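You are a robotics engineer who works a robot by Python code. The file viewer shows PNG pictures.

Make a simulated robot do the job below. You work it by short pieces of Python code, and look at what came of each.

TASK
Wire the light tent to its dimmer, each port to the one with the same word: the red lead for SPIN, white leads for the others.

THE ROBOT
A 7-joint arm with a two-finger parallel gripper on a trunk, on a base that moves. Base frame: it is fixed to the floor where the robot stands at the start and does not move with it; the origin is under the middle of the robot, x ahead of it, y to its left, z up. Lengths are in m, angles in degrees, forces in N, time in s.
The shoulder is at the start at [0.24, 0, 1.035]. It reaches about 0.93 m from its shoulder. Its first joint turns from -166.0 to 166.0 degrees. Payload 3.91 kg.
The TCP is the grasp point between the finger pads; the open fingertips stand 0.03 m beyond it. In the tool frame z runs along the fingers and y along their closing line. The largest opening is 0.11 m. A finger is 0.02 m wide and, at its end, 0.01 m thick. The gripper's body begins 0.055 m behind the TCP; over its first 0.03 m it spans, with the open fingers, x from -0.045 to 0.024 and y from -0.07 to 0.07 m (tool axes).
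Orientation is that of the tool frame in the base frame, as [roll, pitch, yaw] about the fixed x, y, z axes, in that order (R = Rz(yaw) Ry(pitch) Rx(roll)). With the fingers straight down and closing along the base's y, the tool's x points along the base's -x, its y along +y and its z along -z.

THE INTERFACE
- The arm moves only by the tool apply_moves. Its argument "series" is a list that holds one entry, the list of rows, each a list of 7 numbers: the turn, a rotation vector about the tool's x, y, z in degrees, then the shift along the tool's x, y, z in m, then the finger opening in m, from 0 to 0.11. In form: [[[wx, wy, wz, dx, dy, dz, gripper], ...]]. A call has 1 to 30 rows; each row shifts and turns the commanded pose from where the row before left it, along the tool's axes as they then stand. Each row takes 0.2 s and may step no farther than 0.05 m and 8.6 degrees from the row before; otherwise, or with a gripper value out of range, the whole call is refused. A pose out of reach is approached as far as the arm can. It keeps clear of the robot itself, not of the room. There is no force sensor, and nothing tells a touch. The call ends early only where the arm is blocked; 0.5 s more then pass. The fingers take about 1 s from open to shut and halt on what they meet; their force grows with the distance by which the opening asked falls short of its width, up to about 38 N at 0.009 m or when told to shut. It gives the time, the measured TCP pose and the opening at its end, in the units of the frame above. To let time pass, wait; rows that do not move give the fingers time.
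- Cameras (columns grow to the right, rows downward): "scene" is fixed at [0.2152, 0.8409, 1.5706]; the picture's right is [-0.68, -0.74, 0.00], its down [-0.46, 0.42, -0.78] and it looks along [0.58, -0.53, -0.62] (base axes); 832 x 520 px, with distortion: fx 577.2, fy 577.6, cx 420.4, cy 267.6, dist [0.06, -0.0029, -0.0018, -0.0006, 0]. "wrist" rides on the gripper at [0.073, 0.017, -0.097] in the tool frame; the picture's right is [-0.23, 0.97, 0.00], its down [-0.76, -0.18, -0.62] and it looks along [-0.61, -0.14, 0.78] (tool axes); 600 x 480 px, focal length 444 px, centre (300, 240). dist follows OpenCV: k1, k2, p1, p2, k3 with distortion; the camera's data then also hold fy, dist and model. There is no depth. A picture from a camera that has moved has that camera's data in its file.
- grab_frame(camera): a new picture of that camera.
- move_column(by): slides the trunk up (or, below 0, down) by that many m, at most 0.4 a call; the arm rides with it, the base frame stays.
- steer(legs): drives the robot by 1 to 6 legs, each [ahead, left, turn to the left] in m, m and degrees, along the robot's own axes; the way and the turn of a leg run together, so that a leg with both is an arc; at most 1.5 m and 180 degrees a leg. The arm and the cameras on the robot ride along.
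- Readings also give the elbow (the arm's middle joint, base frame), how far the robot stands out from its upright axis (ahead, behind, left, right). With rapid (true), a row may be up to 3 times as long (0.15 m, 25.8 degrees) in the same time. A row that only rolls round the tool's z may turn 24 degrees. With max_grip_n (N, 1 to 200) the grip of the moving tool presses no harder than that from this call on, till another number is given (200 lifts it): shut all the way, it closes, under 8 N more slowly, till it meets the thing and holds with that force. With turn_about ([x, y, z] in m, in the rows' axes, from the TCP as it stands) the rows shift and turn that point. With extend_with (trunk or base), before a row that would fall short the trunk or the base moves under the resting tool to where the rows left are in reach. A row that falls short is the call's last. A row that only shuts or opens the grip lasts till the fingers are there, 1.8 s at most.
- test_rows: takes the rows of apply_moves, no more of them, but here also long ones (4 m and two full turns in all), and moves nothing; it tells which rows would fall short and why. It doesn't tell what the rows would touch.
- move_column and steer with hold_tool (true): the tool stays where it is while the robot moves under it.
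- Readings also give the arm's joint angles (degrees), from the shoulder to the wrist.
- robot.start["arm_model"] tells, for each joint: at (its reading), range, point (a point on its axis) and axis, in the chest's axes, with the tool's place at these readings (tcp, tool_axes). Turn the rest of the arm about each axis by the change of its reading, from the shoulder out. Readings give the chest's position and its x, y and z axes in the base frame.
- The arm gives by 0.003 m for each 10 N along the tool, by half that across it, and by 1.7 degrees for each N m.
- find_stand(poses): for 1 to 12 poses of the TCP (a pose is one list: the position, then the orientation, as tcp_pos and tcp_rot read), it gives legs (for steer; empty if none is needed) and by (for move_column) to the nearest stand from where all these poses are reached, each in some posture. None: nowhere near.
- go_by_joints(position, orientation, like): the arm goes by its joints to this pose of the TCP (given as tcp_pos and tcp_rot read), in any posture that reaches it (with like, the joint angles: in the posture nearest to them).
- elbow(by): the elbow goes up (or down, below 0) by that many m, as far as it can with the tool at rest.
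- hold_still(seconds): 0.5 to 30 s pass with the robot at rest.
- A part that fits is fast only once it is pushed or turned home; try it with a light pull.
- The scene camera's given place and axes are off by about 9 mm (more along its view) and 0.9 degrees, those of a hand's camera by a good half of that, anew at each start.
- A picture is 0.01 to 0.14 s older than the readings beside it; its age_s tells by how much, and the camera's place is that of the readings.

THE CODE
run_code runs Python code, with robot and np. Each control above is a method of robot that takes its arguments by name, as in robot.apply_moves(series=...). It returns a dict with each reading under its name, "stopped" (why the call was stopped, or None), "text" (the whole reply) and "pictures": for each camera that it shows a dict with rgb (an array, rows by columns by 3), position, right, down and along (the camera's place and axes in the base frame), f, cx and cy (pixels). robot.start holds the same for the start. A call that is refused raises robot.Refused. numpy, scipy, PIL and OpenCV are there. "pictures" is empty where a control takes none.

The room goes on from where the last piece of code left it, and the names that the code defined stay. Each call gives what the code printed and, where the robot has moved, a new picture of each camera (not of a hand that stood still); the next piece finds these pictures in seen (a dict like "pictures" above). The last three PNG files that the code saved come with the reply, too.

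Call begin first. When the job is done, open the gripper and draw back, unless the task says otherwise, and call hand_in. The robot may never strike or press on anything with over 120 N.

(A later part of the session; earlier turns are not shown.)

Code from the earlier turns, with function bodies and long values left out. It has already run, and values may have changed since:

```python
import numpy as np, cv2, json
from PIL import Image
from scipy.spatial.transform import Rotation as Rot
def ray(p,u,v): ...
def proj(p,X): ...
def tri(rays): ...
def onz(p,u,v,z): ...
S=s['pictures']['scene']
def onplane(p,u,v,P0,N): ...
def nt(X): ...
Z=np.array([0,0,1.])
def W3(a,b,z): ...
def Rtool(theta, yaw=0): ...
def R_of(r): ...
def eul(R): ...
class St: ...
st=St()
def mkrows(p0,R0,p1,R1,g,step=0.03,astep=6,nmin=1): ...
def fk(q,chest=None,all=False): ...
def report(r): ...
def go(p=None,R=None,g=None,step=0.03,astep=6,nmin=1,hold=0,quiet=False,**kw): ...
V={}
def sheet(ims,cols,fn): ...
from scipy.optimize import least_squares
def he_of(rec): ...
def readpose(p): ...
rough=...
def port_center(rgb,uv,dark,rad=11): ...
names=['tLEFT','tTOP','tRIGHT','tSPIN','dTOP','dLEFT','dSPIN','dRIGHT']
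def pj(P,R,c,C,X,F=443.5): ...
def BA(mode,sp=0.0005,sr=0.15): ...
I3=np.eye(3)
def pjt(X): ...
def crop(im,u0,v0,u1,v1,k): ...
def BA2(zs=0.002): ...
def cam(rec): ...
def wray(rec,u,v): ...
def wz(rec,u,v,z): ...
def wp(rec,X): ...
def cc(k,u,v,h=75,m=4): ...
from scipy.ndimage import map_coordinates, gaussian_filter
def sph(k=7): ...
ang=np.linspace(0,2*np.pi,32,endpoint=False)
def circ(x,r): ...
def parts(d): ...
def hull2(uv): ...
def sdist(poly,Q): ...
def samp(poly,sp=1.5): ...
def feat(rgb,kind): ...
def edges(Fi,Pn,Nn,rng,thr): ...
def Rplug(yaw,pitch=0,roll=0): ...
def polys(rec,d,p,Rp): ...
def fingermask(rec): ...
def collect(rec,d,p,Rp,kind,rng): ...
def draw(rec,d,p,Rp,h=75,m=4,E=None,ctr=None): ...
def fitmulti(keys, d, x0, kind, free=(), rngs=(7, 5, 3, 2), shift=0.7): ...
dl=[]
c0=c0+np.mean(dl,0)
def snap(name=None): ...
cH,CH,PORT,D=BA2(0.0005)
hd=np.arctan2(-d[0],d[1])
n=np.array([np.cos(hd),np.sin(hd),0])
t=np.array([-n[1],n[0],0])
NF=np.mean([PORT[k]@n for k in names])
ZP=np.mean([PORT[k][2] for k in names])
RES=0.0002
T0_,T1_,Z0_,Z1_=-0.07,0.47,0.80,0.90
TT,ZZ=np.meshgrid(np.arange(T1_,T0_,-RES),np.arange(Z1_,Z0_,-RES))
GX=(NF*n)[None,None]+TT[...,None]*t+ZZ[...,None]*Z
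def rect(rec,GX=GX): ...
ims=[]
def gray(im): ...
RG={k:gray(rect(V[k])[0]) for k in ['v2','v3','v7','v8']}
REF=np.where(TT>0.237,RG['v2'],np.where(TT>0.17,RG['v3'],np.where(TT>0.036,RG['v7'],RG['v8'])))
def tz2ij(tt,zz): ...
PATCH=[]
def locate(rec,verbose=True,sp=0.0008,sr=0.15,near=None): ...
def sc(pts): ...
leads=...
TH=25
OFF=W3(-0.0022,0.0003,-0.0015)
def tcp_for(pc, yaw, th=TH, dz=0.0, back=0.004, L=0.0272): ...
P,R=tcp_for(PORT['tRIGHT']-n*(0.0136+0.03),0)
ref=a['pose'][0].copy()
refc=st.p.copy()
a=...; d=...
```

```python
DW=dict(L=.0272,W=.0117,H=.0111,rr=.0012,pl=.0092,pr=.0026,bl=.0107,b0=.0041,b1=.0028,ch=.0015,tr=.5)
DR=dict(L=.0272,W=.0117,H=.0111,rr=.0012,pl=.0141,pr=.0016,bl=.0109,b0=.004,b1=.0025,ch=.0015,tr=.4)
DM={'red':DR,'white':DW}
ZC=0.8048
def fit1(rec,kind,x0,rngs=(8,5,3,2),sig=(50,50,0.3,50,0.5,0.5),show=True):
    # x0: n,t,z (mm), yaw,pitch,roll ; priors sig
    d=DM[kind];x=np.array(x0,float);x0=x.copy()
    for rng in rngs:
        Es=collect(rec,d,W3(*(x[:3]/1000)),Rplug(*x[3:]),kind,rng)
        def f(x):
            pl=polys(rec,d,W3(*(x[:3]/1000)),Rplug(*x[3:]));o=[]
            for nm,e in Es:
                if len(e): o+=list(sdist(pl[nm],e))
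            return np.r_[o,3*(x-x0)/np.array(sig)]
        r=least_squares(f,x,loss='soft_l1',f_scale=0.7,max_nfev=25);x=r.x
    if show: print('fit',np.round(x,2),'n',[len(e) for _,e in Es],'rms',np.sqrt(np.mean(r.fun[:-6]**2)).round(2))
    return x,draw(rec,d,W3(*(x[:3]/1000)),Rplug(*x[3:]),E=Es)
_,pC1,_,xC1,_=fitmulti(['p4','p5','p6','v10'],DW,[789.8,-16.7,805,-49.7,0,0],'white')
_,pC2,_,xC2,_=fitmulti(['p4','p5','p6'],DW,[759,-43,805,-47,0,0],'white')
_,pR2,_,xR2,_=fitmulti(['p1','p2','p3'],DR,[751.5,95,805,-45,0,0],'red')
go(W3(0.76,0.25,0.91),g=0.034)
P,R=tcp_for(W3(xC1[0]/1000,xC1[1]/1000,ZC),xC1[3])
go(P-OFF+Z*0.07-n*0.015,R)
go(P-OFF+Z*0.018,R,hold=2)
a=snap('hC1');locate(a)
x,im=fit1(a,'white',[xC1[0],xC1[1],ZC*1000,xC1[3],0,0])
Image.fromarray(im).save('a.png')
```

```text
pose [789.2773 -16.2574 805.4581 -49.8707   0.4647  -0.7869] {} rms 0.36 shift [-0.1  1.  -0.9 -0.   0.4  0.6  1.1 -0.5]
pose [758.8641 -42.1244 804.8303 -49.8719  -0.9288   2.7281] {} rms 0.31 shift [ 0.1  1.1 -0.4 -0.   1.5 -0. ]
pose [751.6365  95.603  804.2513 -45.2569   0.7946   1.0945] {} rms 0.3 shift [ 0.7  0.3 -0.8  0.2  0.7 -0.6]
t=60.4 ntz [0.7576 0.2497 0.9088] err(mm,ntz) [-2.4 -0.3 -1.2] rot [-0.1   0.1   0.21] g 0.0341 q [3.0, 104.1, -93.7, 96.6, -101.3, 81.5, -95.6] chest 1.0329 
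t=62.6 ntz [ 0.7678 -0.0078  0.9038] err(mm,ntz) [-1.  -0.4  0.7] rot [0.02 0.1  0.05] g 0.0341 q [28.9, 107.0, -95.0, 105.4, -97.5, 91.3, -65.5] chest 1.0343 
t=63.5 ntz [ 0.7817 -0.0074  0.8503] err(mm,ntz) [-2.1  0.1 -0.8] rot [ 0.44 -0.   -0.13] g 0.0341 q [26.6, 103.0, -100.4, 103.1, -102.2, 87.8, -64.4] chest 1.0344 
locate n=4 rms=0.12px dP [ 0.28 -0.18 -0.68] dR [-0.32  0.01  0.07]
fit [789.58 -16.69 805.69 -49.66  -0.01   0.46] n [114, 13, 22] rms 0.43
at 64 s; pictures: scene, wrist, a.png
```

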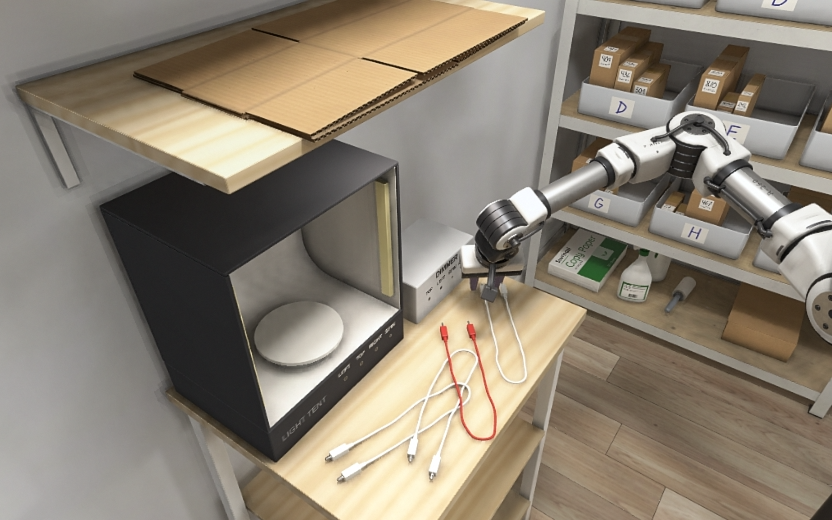

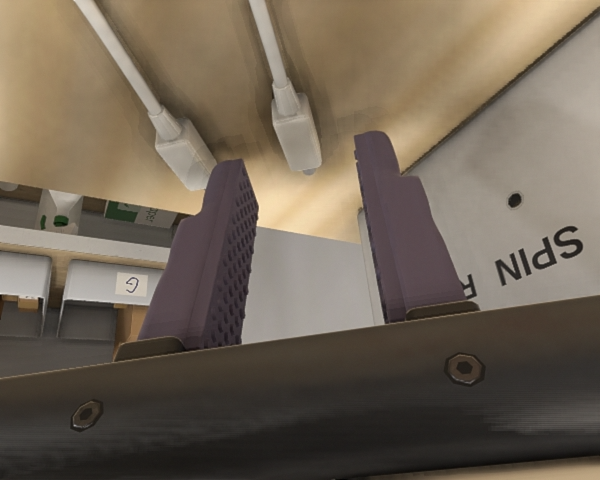

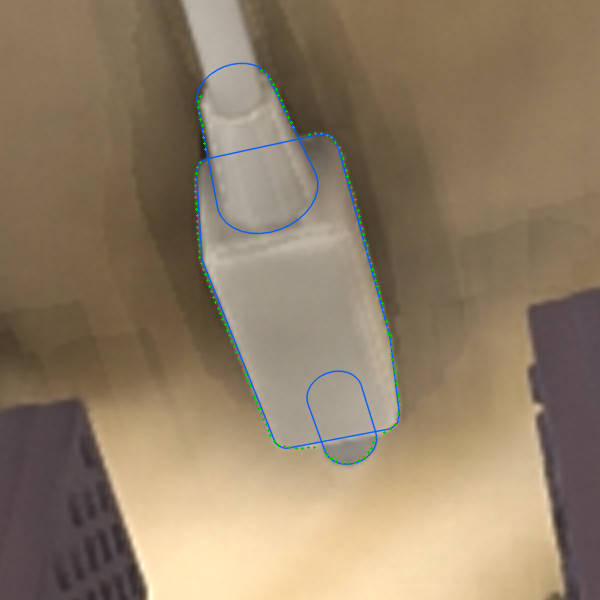

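```python
ZC=0.805
def intool(rec,x):
    P,R=cam(rec);p=W3(*(np.array(x[:3])/1000));Rp=Rplug(*x[3:])
    return R.T@(p-P),R.T@Rp
P,R=tcp_for(W3(x[0]/1000,x[1]/1000,ZC),x[3])
off=a['pose'][0]-st.p;print(nt(off)*1000)
off=(off+OFF)/2
go(P-off,R,step=0.006,hold=2)
a=snap('gC1');locate(a)
x,im=fit1(a,'white',[x[0],x[1],ZC*1000,x[3],0,0],sig=(50,50,0.15,50,0.3,0.3))
print('tcp err',nt(a['pose'][0]-P)*1000)
pt,Rt=intool(a,x);print('in tool',pt*1000,'want',R.T@(W3(x[0]/1000,x[1]/1000,ZC)-P)*1000)
Image.fromarray(im).save('a.png')
```

```text
[-1.7238  0.4542 -1.873 ]
t=64.6 ntz [ 0.7813 -0.0089  0.8323] err(mm,ntz) [-2.5 -0.9 -1.2] rot [0.33 0.   0.06] g 0.0341 q [26.4, 101.0, -101.4, 102.9, -104.4, 87.3, -64.0] chest 1.0347 
locate: too few 1
fit [789.02 -16.66 805.03 -49.72  -0.     0.07] n [115, 10, 18] rms 0.45
tcp err [ 0.2603 -0.5519  0.1273]
in tool [ 1.4364 -0.1083 29.0147] want [ 0.8814 -0.4084 29.1703]
at 65 s; pictures: scene, wrist, a.png
```

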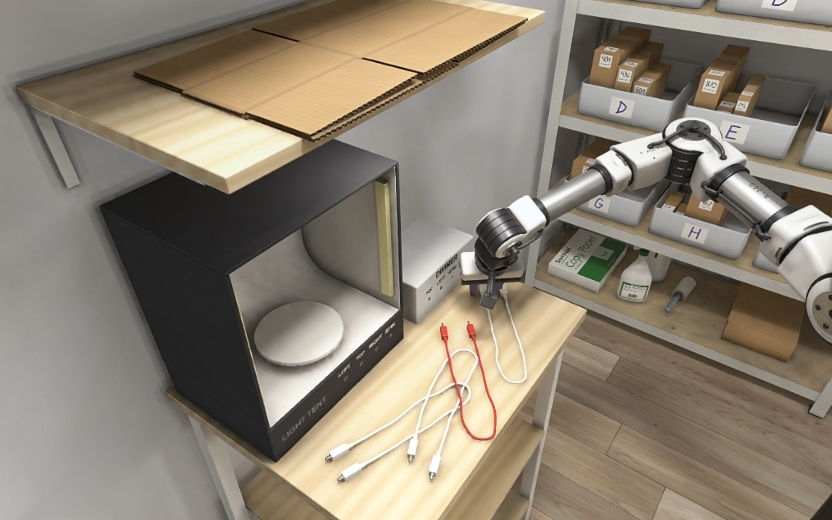

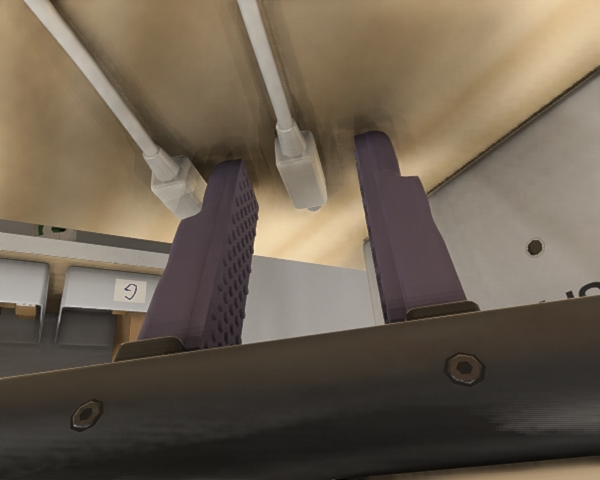

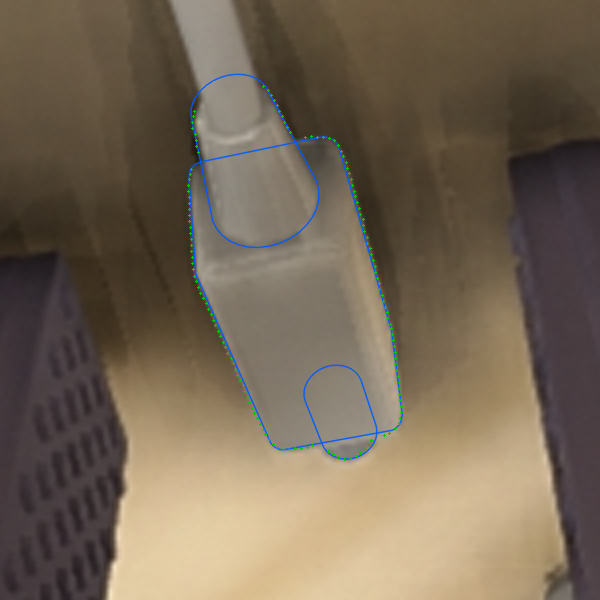

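```python
pt0,Rt0=pt.copy(),Rt.copy()
go(g=0.016,hold=1);go(g=0.0,hold=3)
b=snap('cC1')
go(st.p+Z*0.015,step=0.005,hold=2)
c=snap('lC1')
def drawt(rec,kind,pt,Rt,h=60,m=5,E=None,ctr=(303,172)):
    r2=dict(rec);r2['pose']=(np.zeros(3),I3);return draw(r2,DM[kind],pt,Rt,h,m,E,ctr)
sheet([drawt(q,'white',pt0,Rt0) for q in(a,b,c)],3,'a.png')
```

```text
t=65.6 ntz [ 0.7814 -0.0088  0.8322] err(mm,ntz) [-2.4 -0.9 -1.3] rot [0.33 0.   0.06] g 0.0165 q [26.4, 101.0, -101.4, 102.9, -104.4, 87.3, -64.0] chest 1.0347 
t=67.0 ntz [ 0.7814 -0.0088  0.8322] err(mm,ntz) [-2.4 -0.9 -1.3] rot [0.33 0.   0.06] g 0.0108 q [26.4, 101.0, -101.4, 102.9, -104.4, 87.3, -64.0] chest 1.0347 
t=68.3 ntz [ 0.7818 -0.0079  0.8487] err(mm,ntz) [-2.   0.1  0.2] rot [0.33 0.   0.06] g 0.0108 q [26.9, 102.3, -100.1, 103.2, -102.9, 88.1, -64.6] chest 1.0347
at 68 s; pictures: scene, wrist, a.png
```

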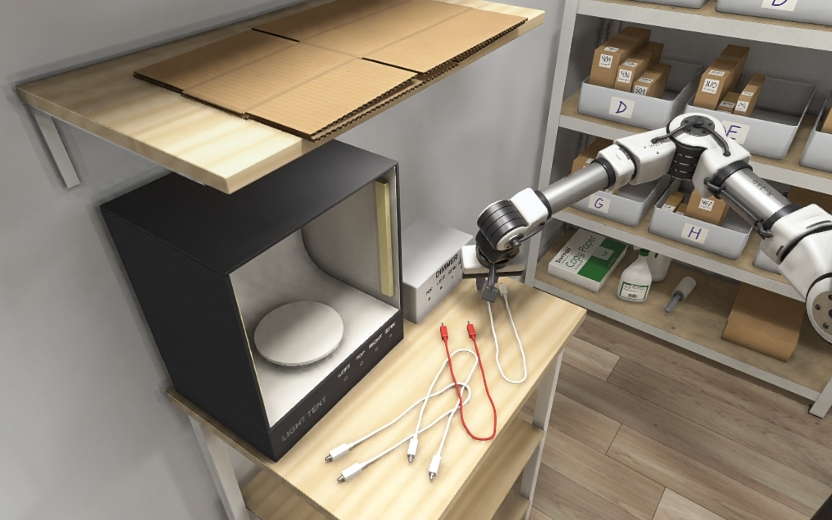

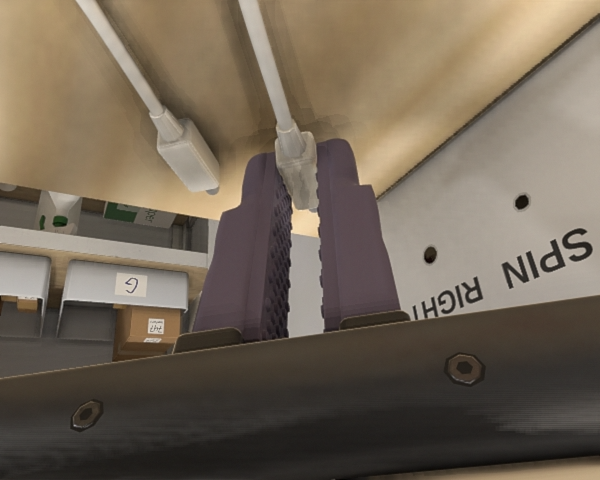

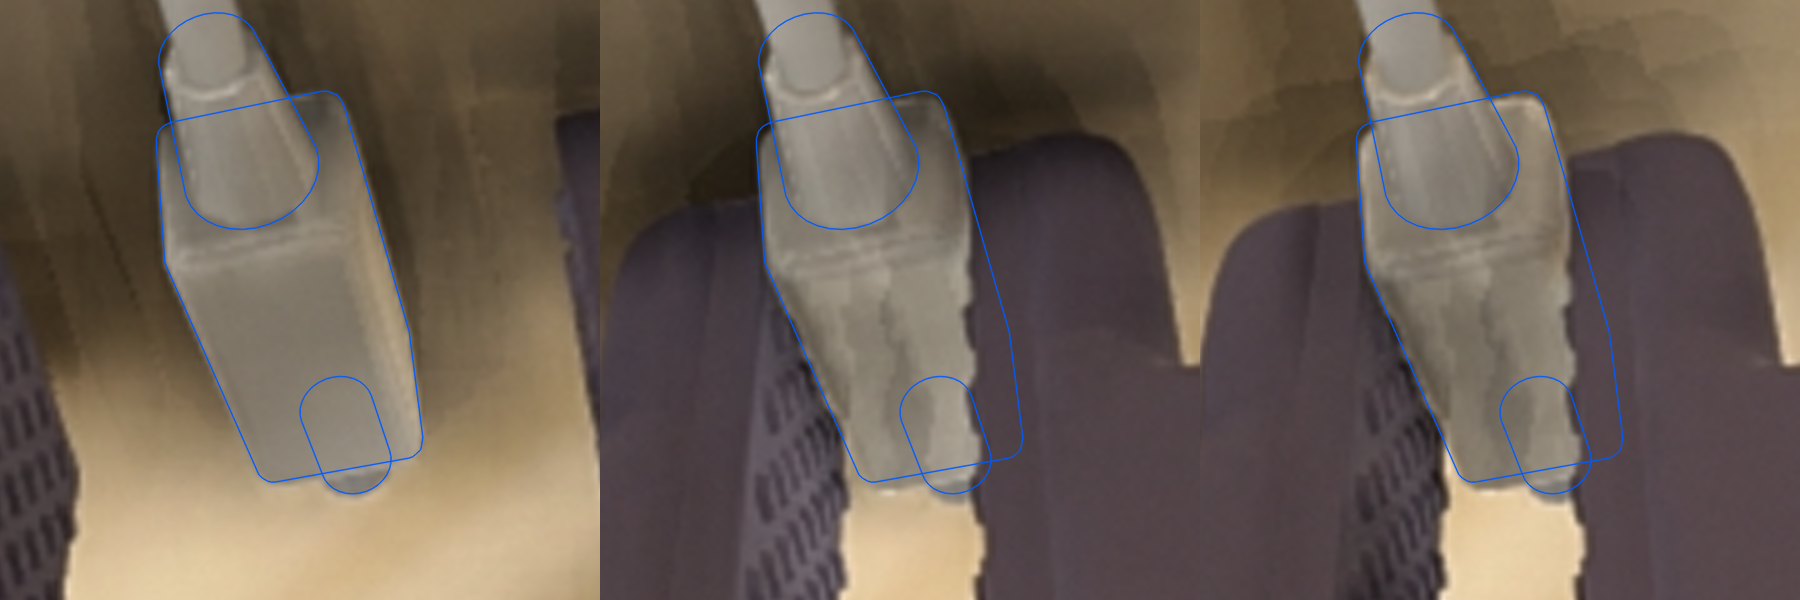

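```python
class Hd: pass
H=Hd()
def sethold(kind,pt,Rt):
    H.kind=kind;H.pt=pt.copy();H.Rt=Rt.copy();d=DM[kind];H.tip=pt+Rt[:,0]*(d['L']/2+d['pl']);H.pl=d['pl']
def pose_tip(X,yaw=0):
    R=Rplug(yaw)@H.Rt.T;return X-R@H.tip,R
print(np.degrees(Rot.from_matrix((Rtool(TH).T@Rplug(0)).T@Rt0).as_rotvec()))
sethold('white',pt0*np.array([1,0,1]),Rtool(TH).T@Rplug(0))
print(H.tip)
go(st.p+Z*0.05,step=0.015)
P,R=pose_tip(W3(0.81,0.10,0.89),-35);go(P-OFF,R,step=0.015)
P,R=pose_tip(W3(0.81,0.2567,0.875),0);go(P-OFF,R,step=0.015)
P,R=pose_tip(PORT['tRIGHT']-n*0.025,0);go(P-OFF,R,step=0.01,hold=2)
a=snap('i1');locate(a)
print('tip-port',nt(a['pose'][0]+a['pose'][1]@H.tip-PORT['tRIGHT'])*1000)
sheet([drawt(q,'white',H.pt,H.Rt) for q in(c,a)],2,'a.png')
```

```text
[ 0.3048 -0.0455  0.1034]
[-0.0192 -0.      0.0387]
t=69.6 ntz [ 0.7821 -0.0082  0.8972] err(mm,ntz) [-1.8 -0.3 -1.3] rot [0.43 0.   0.06] g 0.0108 q [27.7, 106.1, -95.9, 102.7, -98.4, 90.8, -67.0] chest 1.0346 
t=72.1 ntz [0.7821 0.1177 0.9183] err(mm,ntz) [-2.4 -1.3 -0.1] rot [ 0.17 -0.1  -0.06] g 0.0108 q [13.3, 107.0, -95.0, 97.5, -97.7, 90.6, -72.6] chest 1.0347 
t=74.5 ntz [0.7767 0.2569 0.9029] err(mm,ntz) [-1.7  0.5 -0.5] rot [ 0.06 -0.3   0.12] g 0.0108 q [1.1, 103.1, -95.0, 92.7, -102.3, 80.4, -97.5] chest 1.0353 
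t=75.8 ntz [0.7863 0.2552 0.8655] err(mm,ntz) [-2.2 -1.1 -2.3] rot [-0.04 -0.2   0.12] g 0.0108 q [0.4, 100.3, -98.0, 91.2, -105.1, 77.6, -97.3] chest 1.0353 
locate n=8 rms=0.06px dP [ 0.03  0.83 -0.73] dR [ 0.1  -0.01  0.09]
tip-port [-24.4762  -0.7008  -0.7099]
at 76 s; pictures: scene, wrist, a.png
```

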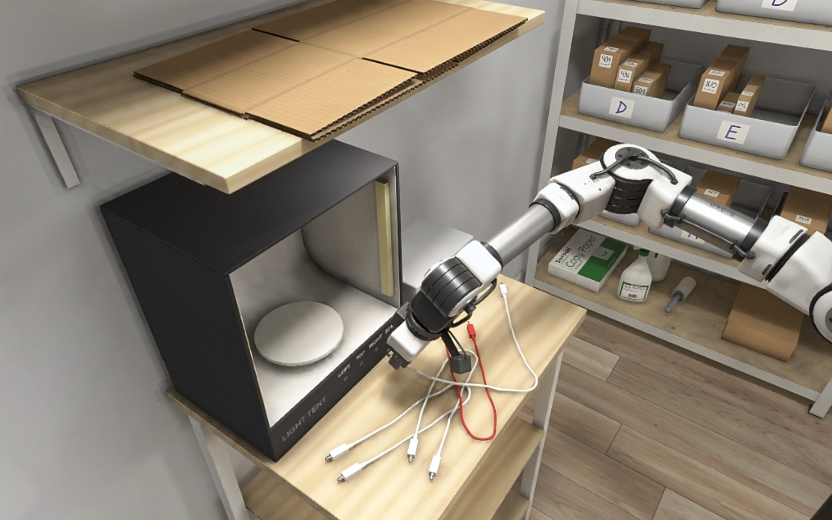

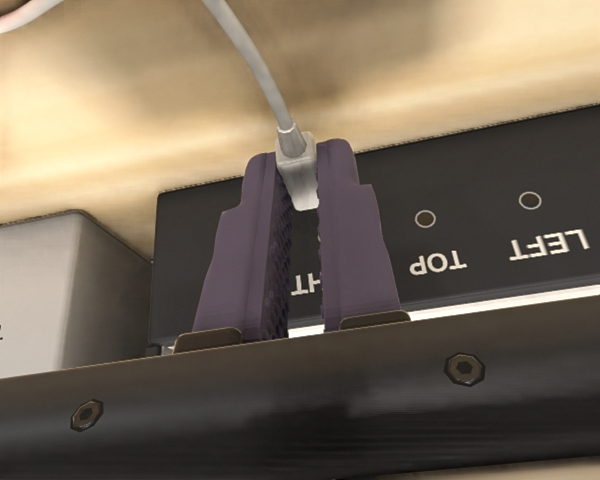

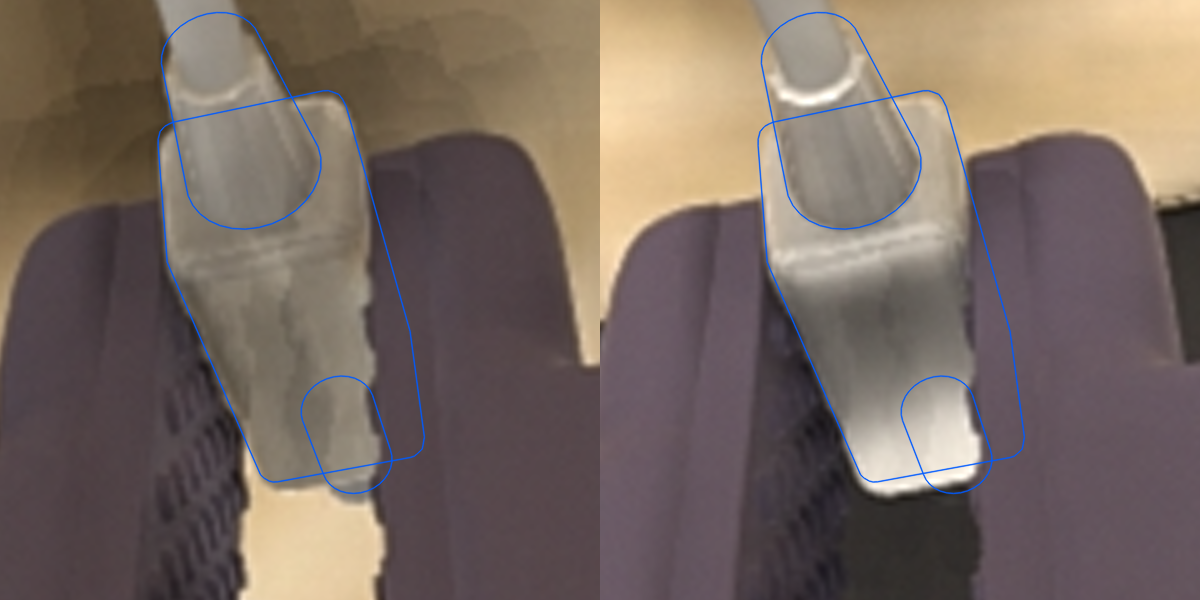

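```python
def edge_off(rec,kind,pt,Rt,which,rng=5):
    d=DM[kind];r2=dict(rec);r2['pose']=(np.zeros(3),I3)
    po=polys(r2,d,pt,Rt)['box'];Pn,Nn=samp(po,0.5)
    L,Wd,Hh=d['L'],d['W'],d['H']
    if which=='front': segs=[([L/2,-0.004,Hh/2],[L/2,-0.0012,Hh/2])]
    else: segs=[([-L/2,0.0036,-Hh/2],[-L/2,0.0047,-Hh/2])]
    Q=np.vstack([pjt(np.linspace(a,b,8)@Rt.T+pt) for a,b in segs])
    i=np.linalg.norm(Pn[None]-Q[:,None],axis=2).argmin(1)
    ss=np.arange(-rng,rng+.01,.1)
    G=Pn[i][:,None]+ss[None,:,None]*Nn[i][:,None]
    im=(rec['pic']['rgb']/255.)
    v=np.stack([map_coordinates(im[...,c],[G[...,1],G[...,0]],order=3).mean(0) for c in range(3)],1)
    g=np.linalg.norm(v[10:]-v[:-10],axis=1);sg=ss[5:-5];j=g.argmax()
    w=np.clip(g-.5*g[j],0,None)*(abs(sg-sg[j])<1.5)
    return round(float((w*sg).sum()/w.sum()),2),round(float(g[j]),2)
for k in ['gC1','cC1','lC1','i1']:
    print(k,edge_off(V[k],'white',H.pt,H.Rt,'front'),edge_off(V[k],'white',H.pt,H.Rt,'rear'))
```

```text
gC1 (0.89, 0.14) (0.1, 0.1)
cC1 (2.09, 0.21) (-0.84, 0.14)
lC1 (2.22, 0.36) (-0.91, 0.32)
i1 (2.92, 0.79) (-0.93, 0.18)
at 76 s; pictures: none, as the robot has not moved
```

```python
def shifthold(kind,pt,Rt,dzr,dzf):
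    L=DM[kind]['L'];pit=(dzf-dzr)/L
    sethold(kind,pt+Rt[:,2]*(dzr+dzf)/2,Rt@Rot.from_rotvec([0,-pit,0]).as_matrix())
base=(H.pt.copy(),H.Rt.copy())
shifthold('white',*base,0.0004,0.0007)
def look(port,name=None):
    a=snap(name);ok=locate(a,False)
    P,R=a['pose'];e=nt(P+R@H.tip-PORT[port]);ax=nt(R@H.Rt[:,0])
    a['e']=e
    return a,e,np.degrees(ax[1:])
def servo(port,gap,tol=0.00045,iters=8,bias=(0,0)):
    tgt=np.array([-gap,bias[0],bias[1]])
    for i in range(iters):
        a,e,ax=look(port);d=e-tgt
        print('  e',np.round(e*1000,2),'axis',np.round(ax,2),a['nloc'])
        if abs(d[1])<tol and abs(d[2])<tol and abs(d[0])<0.0012: break
        if i==iters-1: break
        c=-d*np.where(np.abs(d)>0.002,1,0.8)*(np.abs(d)>np.array([0.001,tol*.8,tol*.8]))
        go(st.p+W3(*c),step=0.006,hold=3,quiet=True)
    return a,e
def pview(a,port,h=60,m=5):
    im=drawt(a,H.kind,H.pt,H.Rt,h,m,ctr=(303,180))
    r=0.00325 if H.kind=='white' else 0.00225
    uv=wp(a,PORT[port]+np.outer(np.cos(ang),t)*r+np.outer(np.sin(ang),Z)*r)
    q=(uv-np.array([303-h,180-h]))*m+(m-1)/2
    cv2.polylines(im,[np.round(q*16).astype(np.int32)],True,(0,255,0),1,cv2.LINE_AA,4)
    return im
P,R=pose_tip(PORT['tRIGHT']-n*0.008,0);go(P-OFF,R,step=0.005,hold=3)
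a,e=servo('tRIGHT',0.004)
sheet([pview(a,'tRIGHT')],1,'a.png')
```

```text
t=77.3 ntz [0.8042 0.2568 0.8665] err(mm,ntz) [-1.5  0.4 -0.9] rot [ 0.08 -0.03  0.39] g 0.0108 q [-0.5, 99.8, -97.9, 87.0, -104.0, 77.1, -100.6] chest 1.0353 
  e [-7.56 -0.57  1.23] axis [-0.35  0.21] 7
  e [-3.93 -0.5   0.06] axis [-0.36  0.23] 7
  e [-3.91 -0.53  0.06] axis [-0.38  0.22] 7
  e [-3.9  -0.53  0.08] axis [-0.38  0.22] 7
  e [-4.43  0.32 -0.04] axis [-0.35  0.23] 7
at 81 s; pictures: scene, wrist, a.png
```

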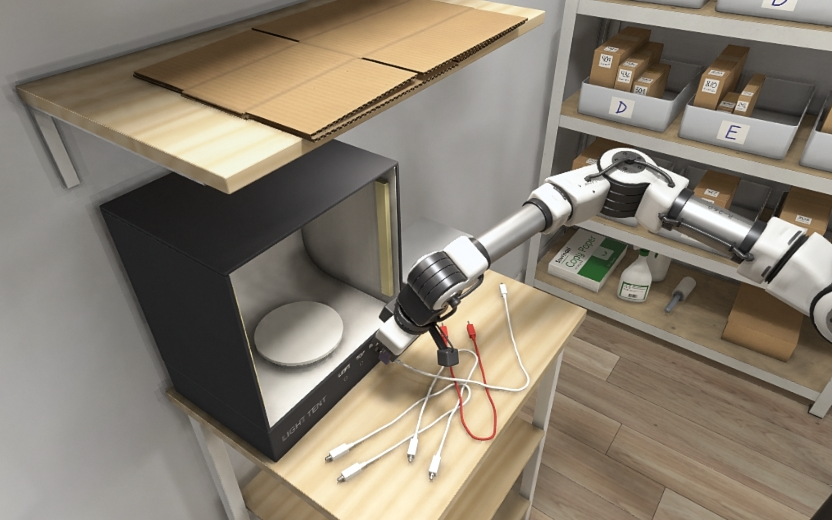

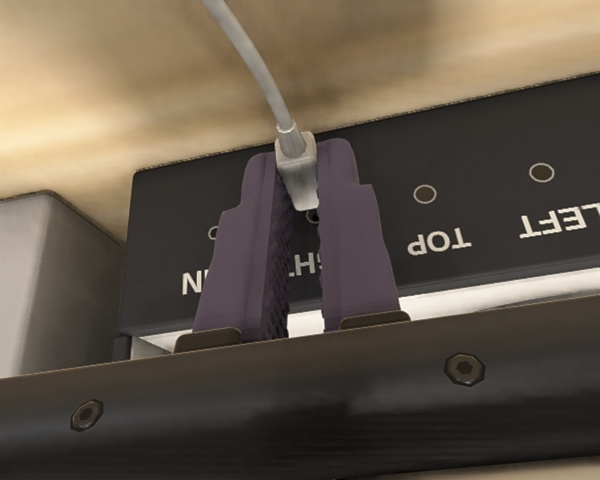

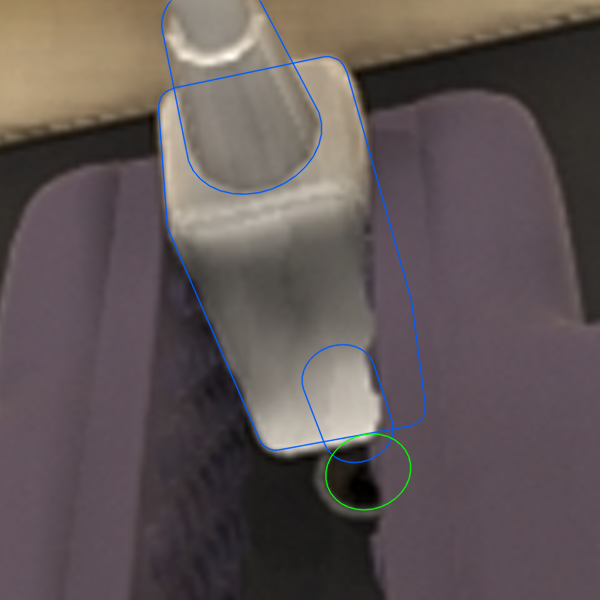

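```python
def advance(port,steps,maxlag=0.003,ims=None):
    a,e0,_=look(port);c0_=st.p@n if not hasattr(H,'lag0') or H.lag0 is None else None
    if c0_ is not None: H.lag0=c0_-e0[0]
    for d in steps:
        go(st.p+n*d,step=0.002,hold=2,quiet=True)
        a,e,ax=look(port);lag=st.p@n-e[0]-H.lag0
        print('  e',np.round(e*1000,2),'lag %.2f'%(lag*1000),'axis',np.round(ax,2),a['nloc'],'front/rear',edge_off(a,H.kind,H.pt,H.Rt,'front')[0],edge_off(a,H.kind,H.pt,H.Rt,'rear')[0],'g',st.last['grip_width'])
        if ims is not None: ims.append(pview(a,port))
        if lag>maxlag: print('  resisting');break
    return a,e
H.lag0=None;ims=[]
a,e=advance('tRIGHT',[.002]*6,0.0025,ims)
sheet(ims,3,'a.png')
```

```text
e [-2.14  0.68 -0.16] lag -0.29 axis [-0.36  0.21] 8 front/rear 1.27 0.25 g 0.0108
  e [-0.56  0.09  0.57] lag 0.13 axis [-0.4   0.26] 8 front/rear 1.29 0.48 g 0.0108
  e [0.81 0.08 0.56] lag 0.77 axis [-0.39  0.26] 8 front/rear 1.32 0.42 g 0.0108
  e [2.03 0.06 0.61] lag 1.54 axis [-0.34  0.2 ] 8 front/rear 1.32 0.42 g 0.0108
  e [2.83 0.08 0.61] lag 2.74 axis [-0.39 -0.02] 8 front/rear 1.31 0.43 g 0.0108
  resisting
at 84 s; pictures: scene, wrist, a.png
```

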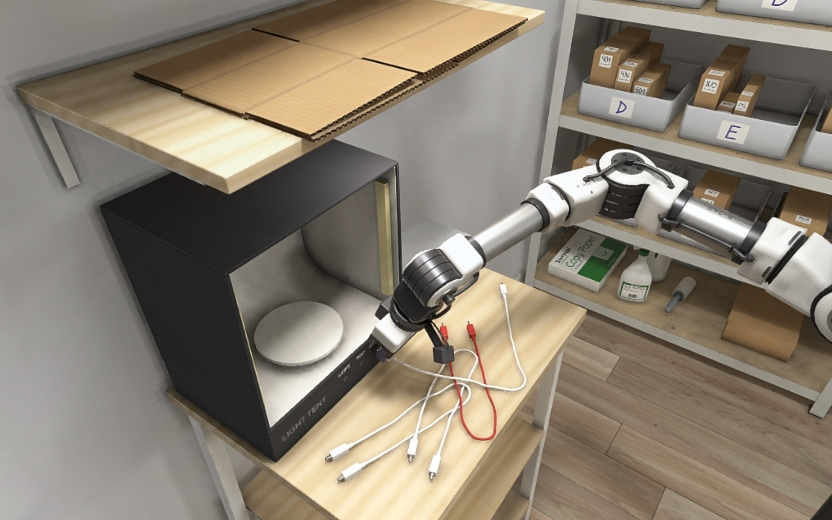

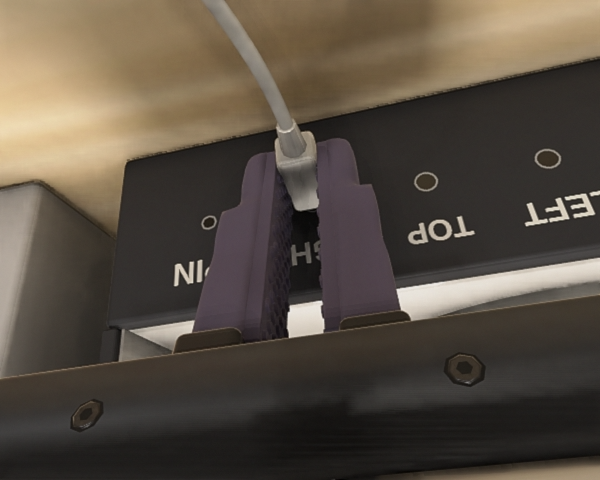

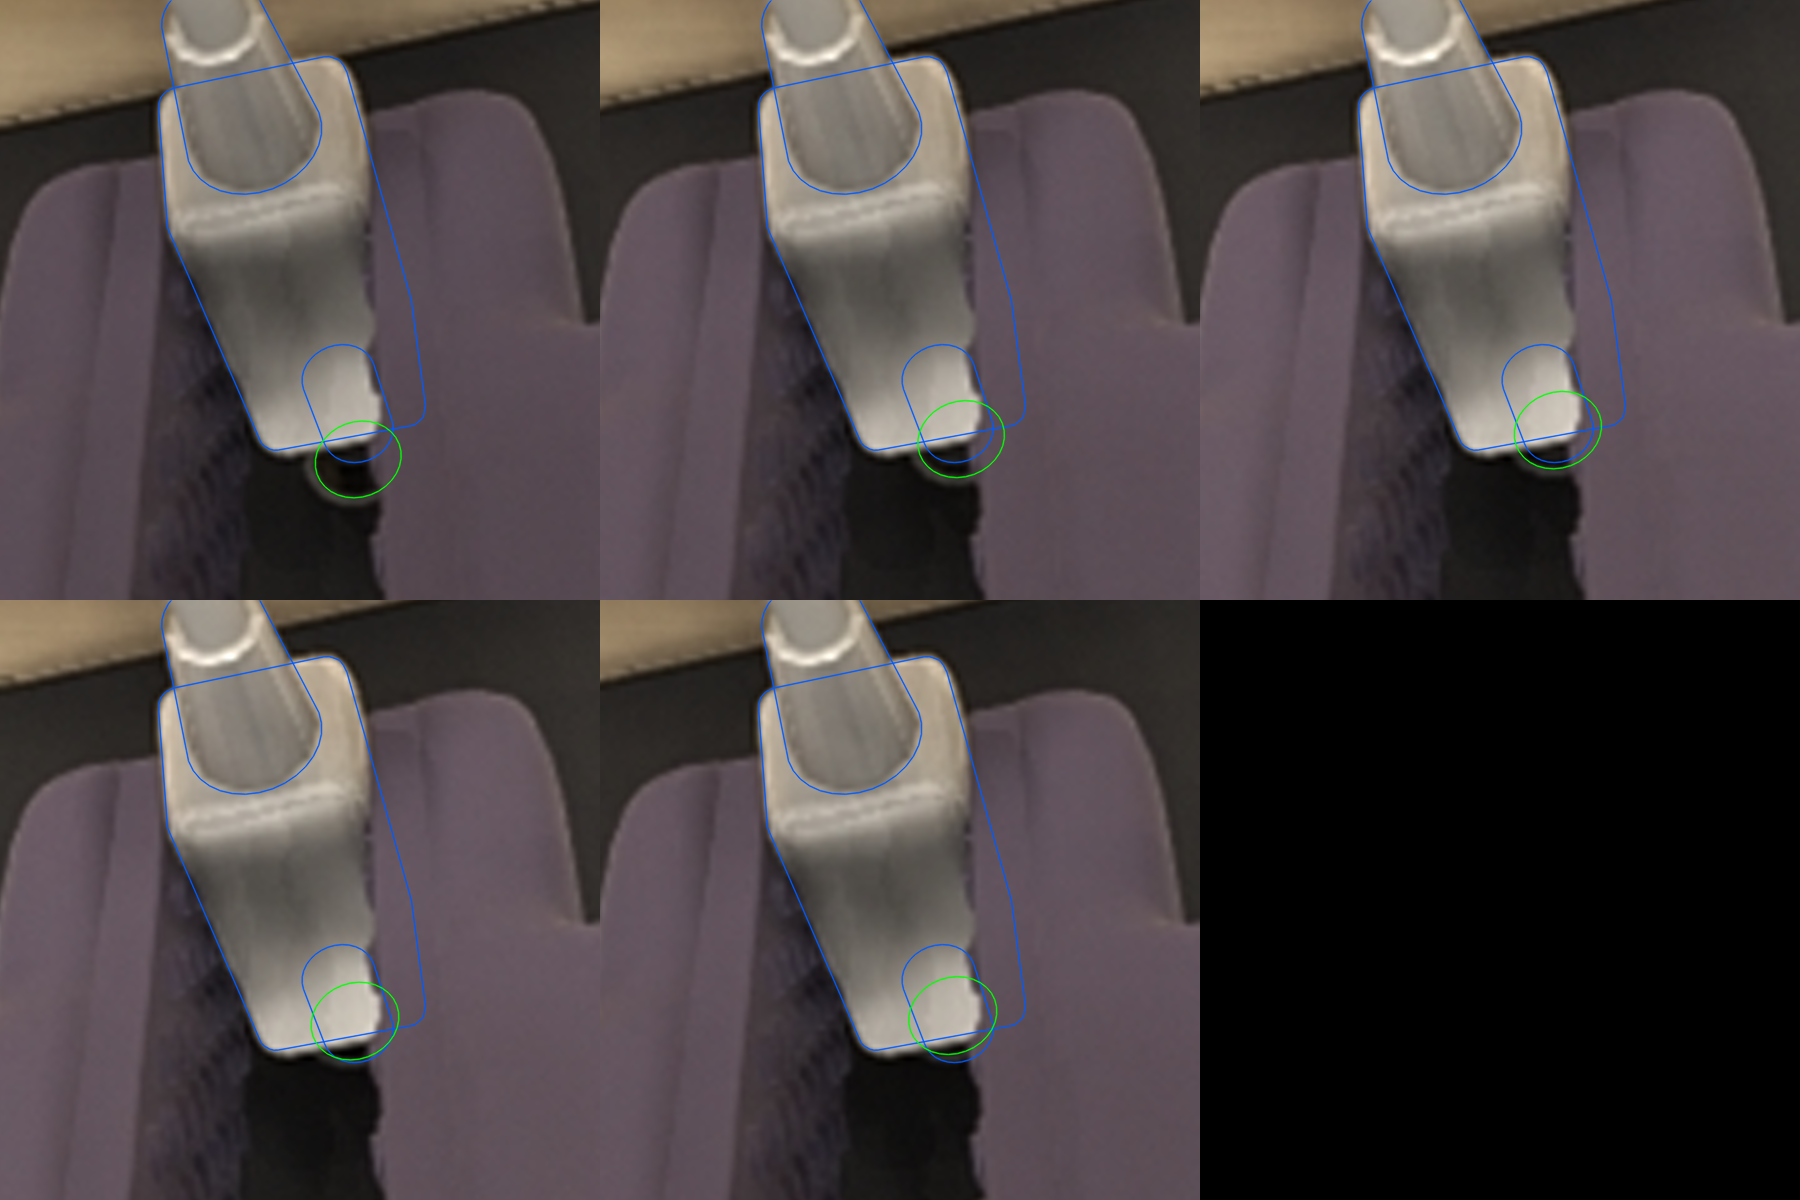

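```python
ims=[]
a,e=advance('tRIGHT',[.0015]*4,0.005,ims)
print(st.last['text'])
sheet(ims,3,'a.png')
```

```text
e [3.72 0.1  0.61] lag 3.35 axis [-0.47 -0.11] 8 front/rear 1.34 0.43 g 0.0108
  e [6.55 0.08 0.6 ] lag 2.02 axis [-0.43 -0.23] 8 front/rear 1.3 0.48 g 0.0108
  e [7.99 0.09 0.58] lag 2.08 axis [-0.2  -0.45] 8 front/rear 1.32 0.42 g 0.0108
  e [8.   0.1  0.57] lag 3.58 axis [-0.26 -0.53] 8 front/rear 1.33 0.42 g 0.0108
time: 87.3
tcp_pos: [0.7515, 0.4163, 0.8666]
tcp_rot: [-179.5, 23.7, -168.5]
grip_width: 0.0108
joint angles: [-2.2, 99.2, -98.1, 82.2, -102.8, 77.1, -104.3]
elbow: [0.5964, 0.0477, 1.089]
joints allow a turn about the tool's z of: [300.0, -70.0]
trunk travel left (down, up): [-0.55, 0.132]
robot x, y, heading: [-0.0016, -0.0031, 0.1]
stands out: [0.775, 0.34, 0.47, 0.34]
chest position: [0.1398, -0.0003, 1.0363]
chest axes: [[1.0, -0.0001, 0.0007], [0.0001, 1.0, 0.0006], [-0.0008, -0.0006, 1.0]]
at 87 s; pictures: scene, wrist, a.png
```

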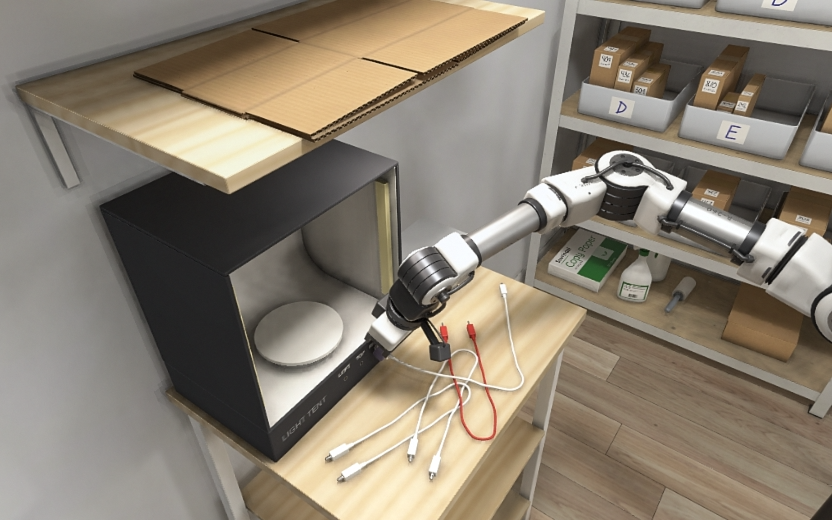

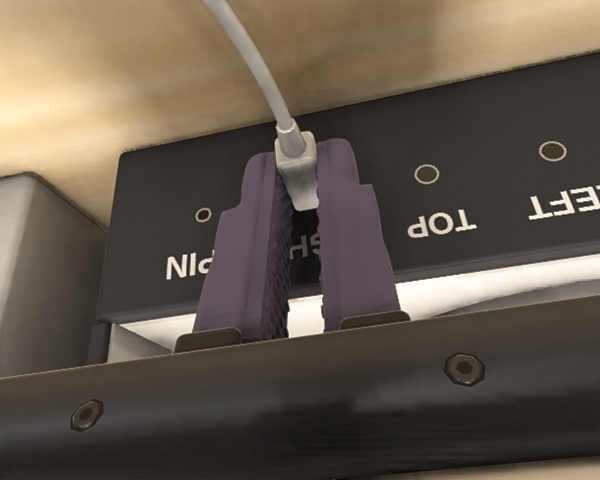

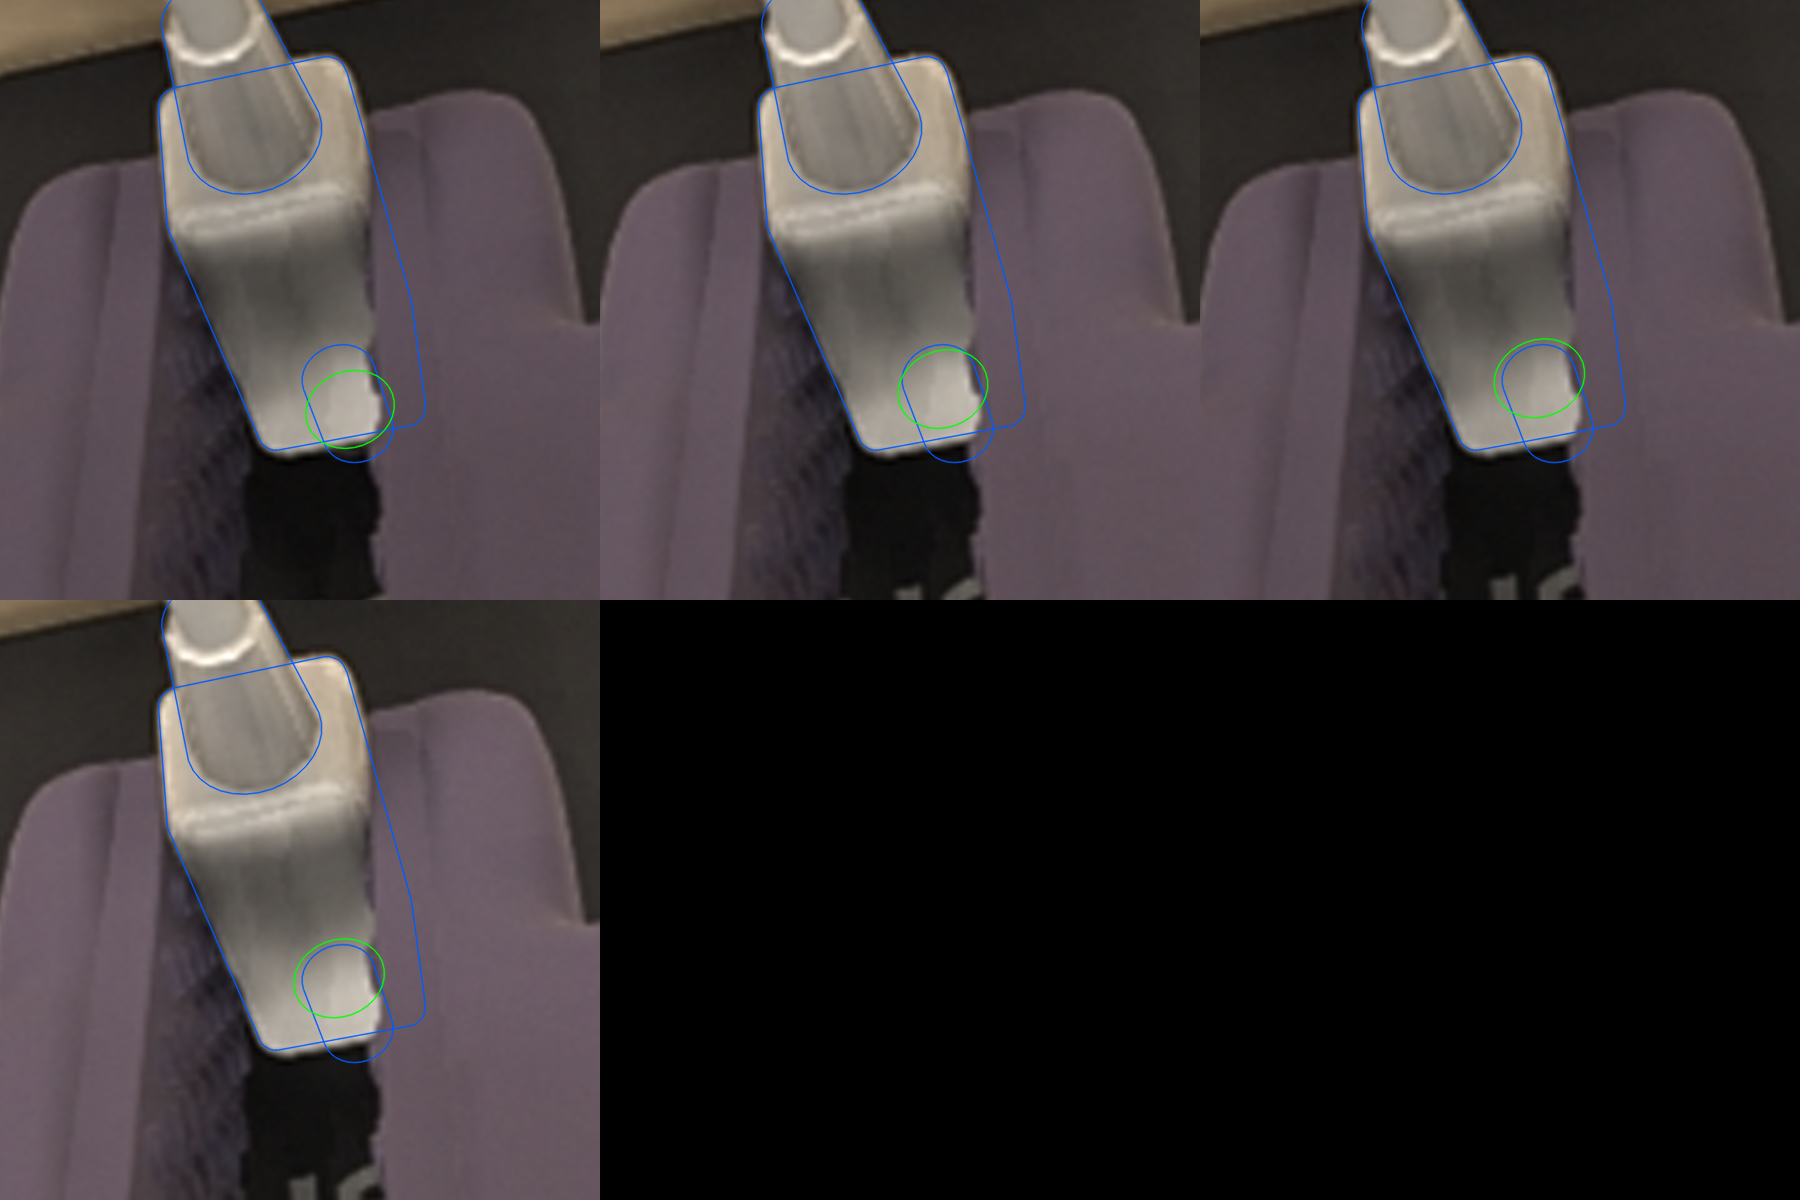

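```python
a,e=advance('tRIGHT',[.0015]*2,0.007)
print('ease and pull')
a,e=advance('tRIGHT',[-.003,-.002,-.0015,-.001,-.001],0.01)
```

```text
e [8.01 0.11 0.55] lag 5.07 axis [-0.15 -0.72] 8 front/rear 1.32 0.49 g 0.0108
  e [8.02 0.12 0.54] lag 6.56 axis [-0.19 -0.88] 8 front/rear 1.31 0.49 g 0.0108
ease and pull
  e [8.01 0.12 0.57] lag 3.56 axis [-0.18 -0.48] 8 front/rear 1.32 0.48 g 0.0108
  e [8.01 0.1  0.59] lag 1.56 axis [-0.34 -0.01] 8 front/rear 1.35 0.49 g 0.0108
  e [8.01 0.09 0.59] lag 0.07 axis [-0.39  0.1 ] 8 front/rear 1.33 0.47 g 0.0108
  e [8.   0.09 0.59] lag -0.93 axis [-0.4   0.11] 8 front/rear 1.33 0.47 g 0.0108
  e [8.   0.08 0.61] lag -1.93 axis [-0.44  0.31] 8 front/rear 1.35 0.46 g 0.0108
at 92 s; pictures: scene, wrist
```

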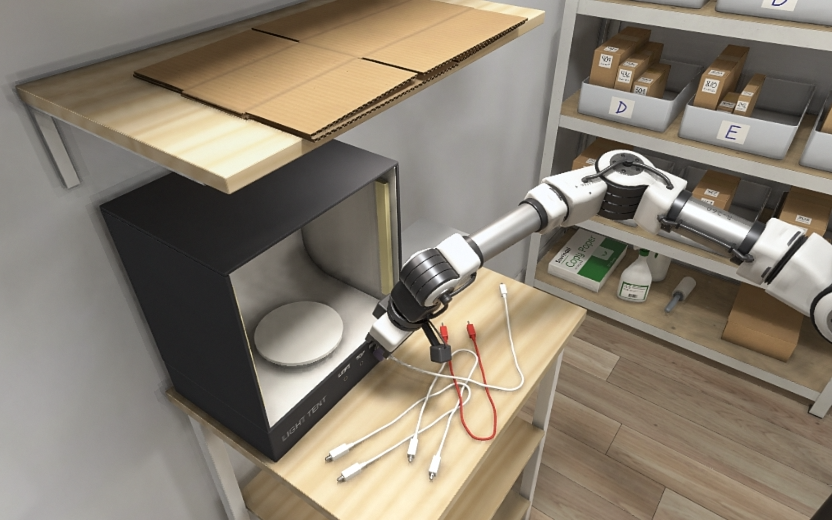

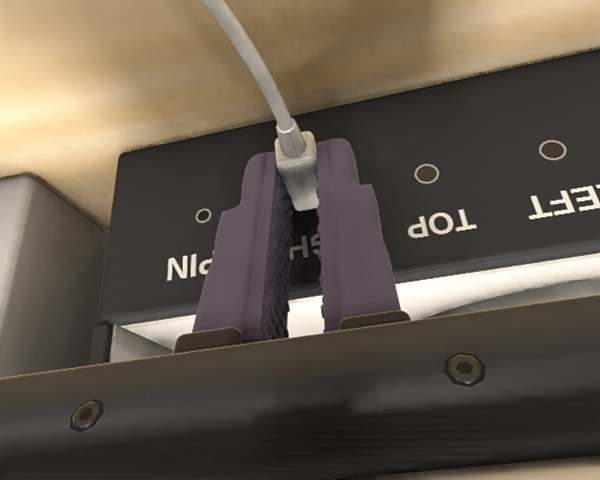

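```python
def release(port,g=0.026):
    a,e,_=look(port);lag=st.p@n-e[0]-H.lag0
    go(st.p+n*(0.0008-lag),step=0.002,hold=1,quiet=True)
    go(g=g,hold=3,quiet=True)
    go(st.p+Z*0.035-n*0.012,step=0.008,quiet=True)
release('tRIGHT')
a=snap('r1');locate(a)
go(W3(0.80,0.2567,0.93),Rtool(15),g=0.08)
go(W3(0.775,0.24,0.915),Rtool(8,25),hold=2)
b=snap('r2');locate(b)
ph=PORT['tRIGHT']-n*0.0136
sheet([draw(q,DW,ph,Rplug(0)) for q in(a,b)],2,'a.png')
```

```text
locate n=9 rms=0.06px dP [-0.1   0.41  0.08] dR [ 0.05 -0.21  0.08]
t=97.1 ntz [0.799  0.256  0.9296] err(mm,ntz) [-1.  -0.7 -0.4] rot [-0.02  0.4  -0.07] g 0.0798 q [-2.2, 102.2, -91.1, 78.7, -91.6, 86.2, -110.2] chest 1.0354 
t=98.6 ntz [0.7736 0.2399 0.9147] err(mm,ntz) [-1.4 -0.1 -0.3] rot [-0.08 -0.    0.13] g 0.0798 q [2.3, 99.5, -88.7, 82.8, -86.3, 86.7, -135.4] chest 1.0354 
locate n=14 rms=0.07px dP [-0.59  0.76 -0.28] dR [ 0.29 -0.24  0.1 ]
at 99 s; pictures: scene, wrist, a.png
```

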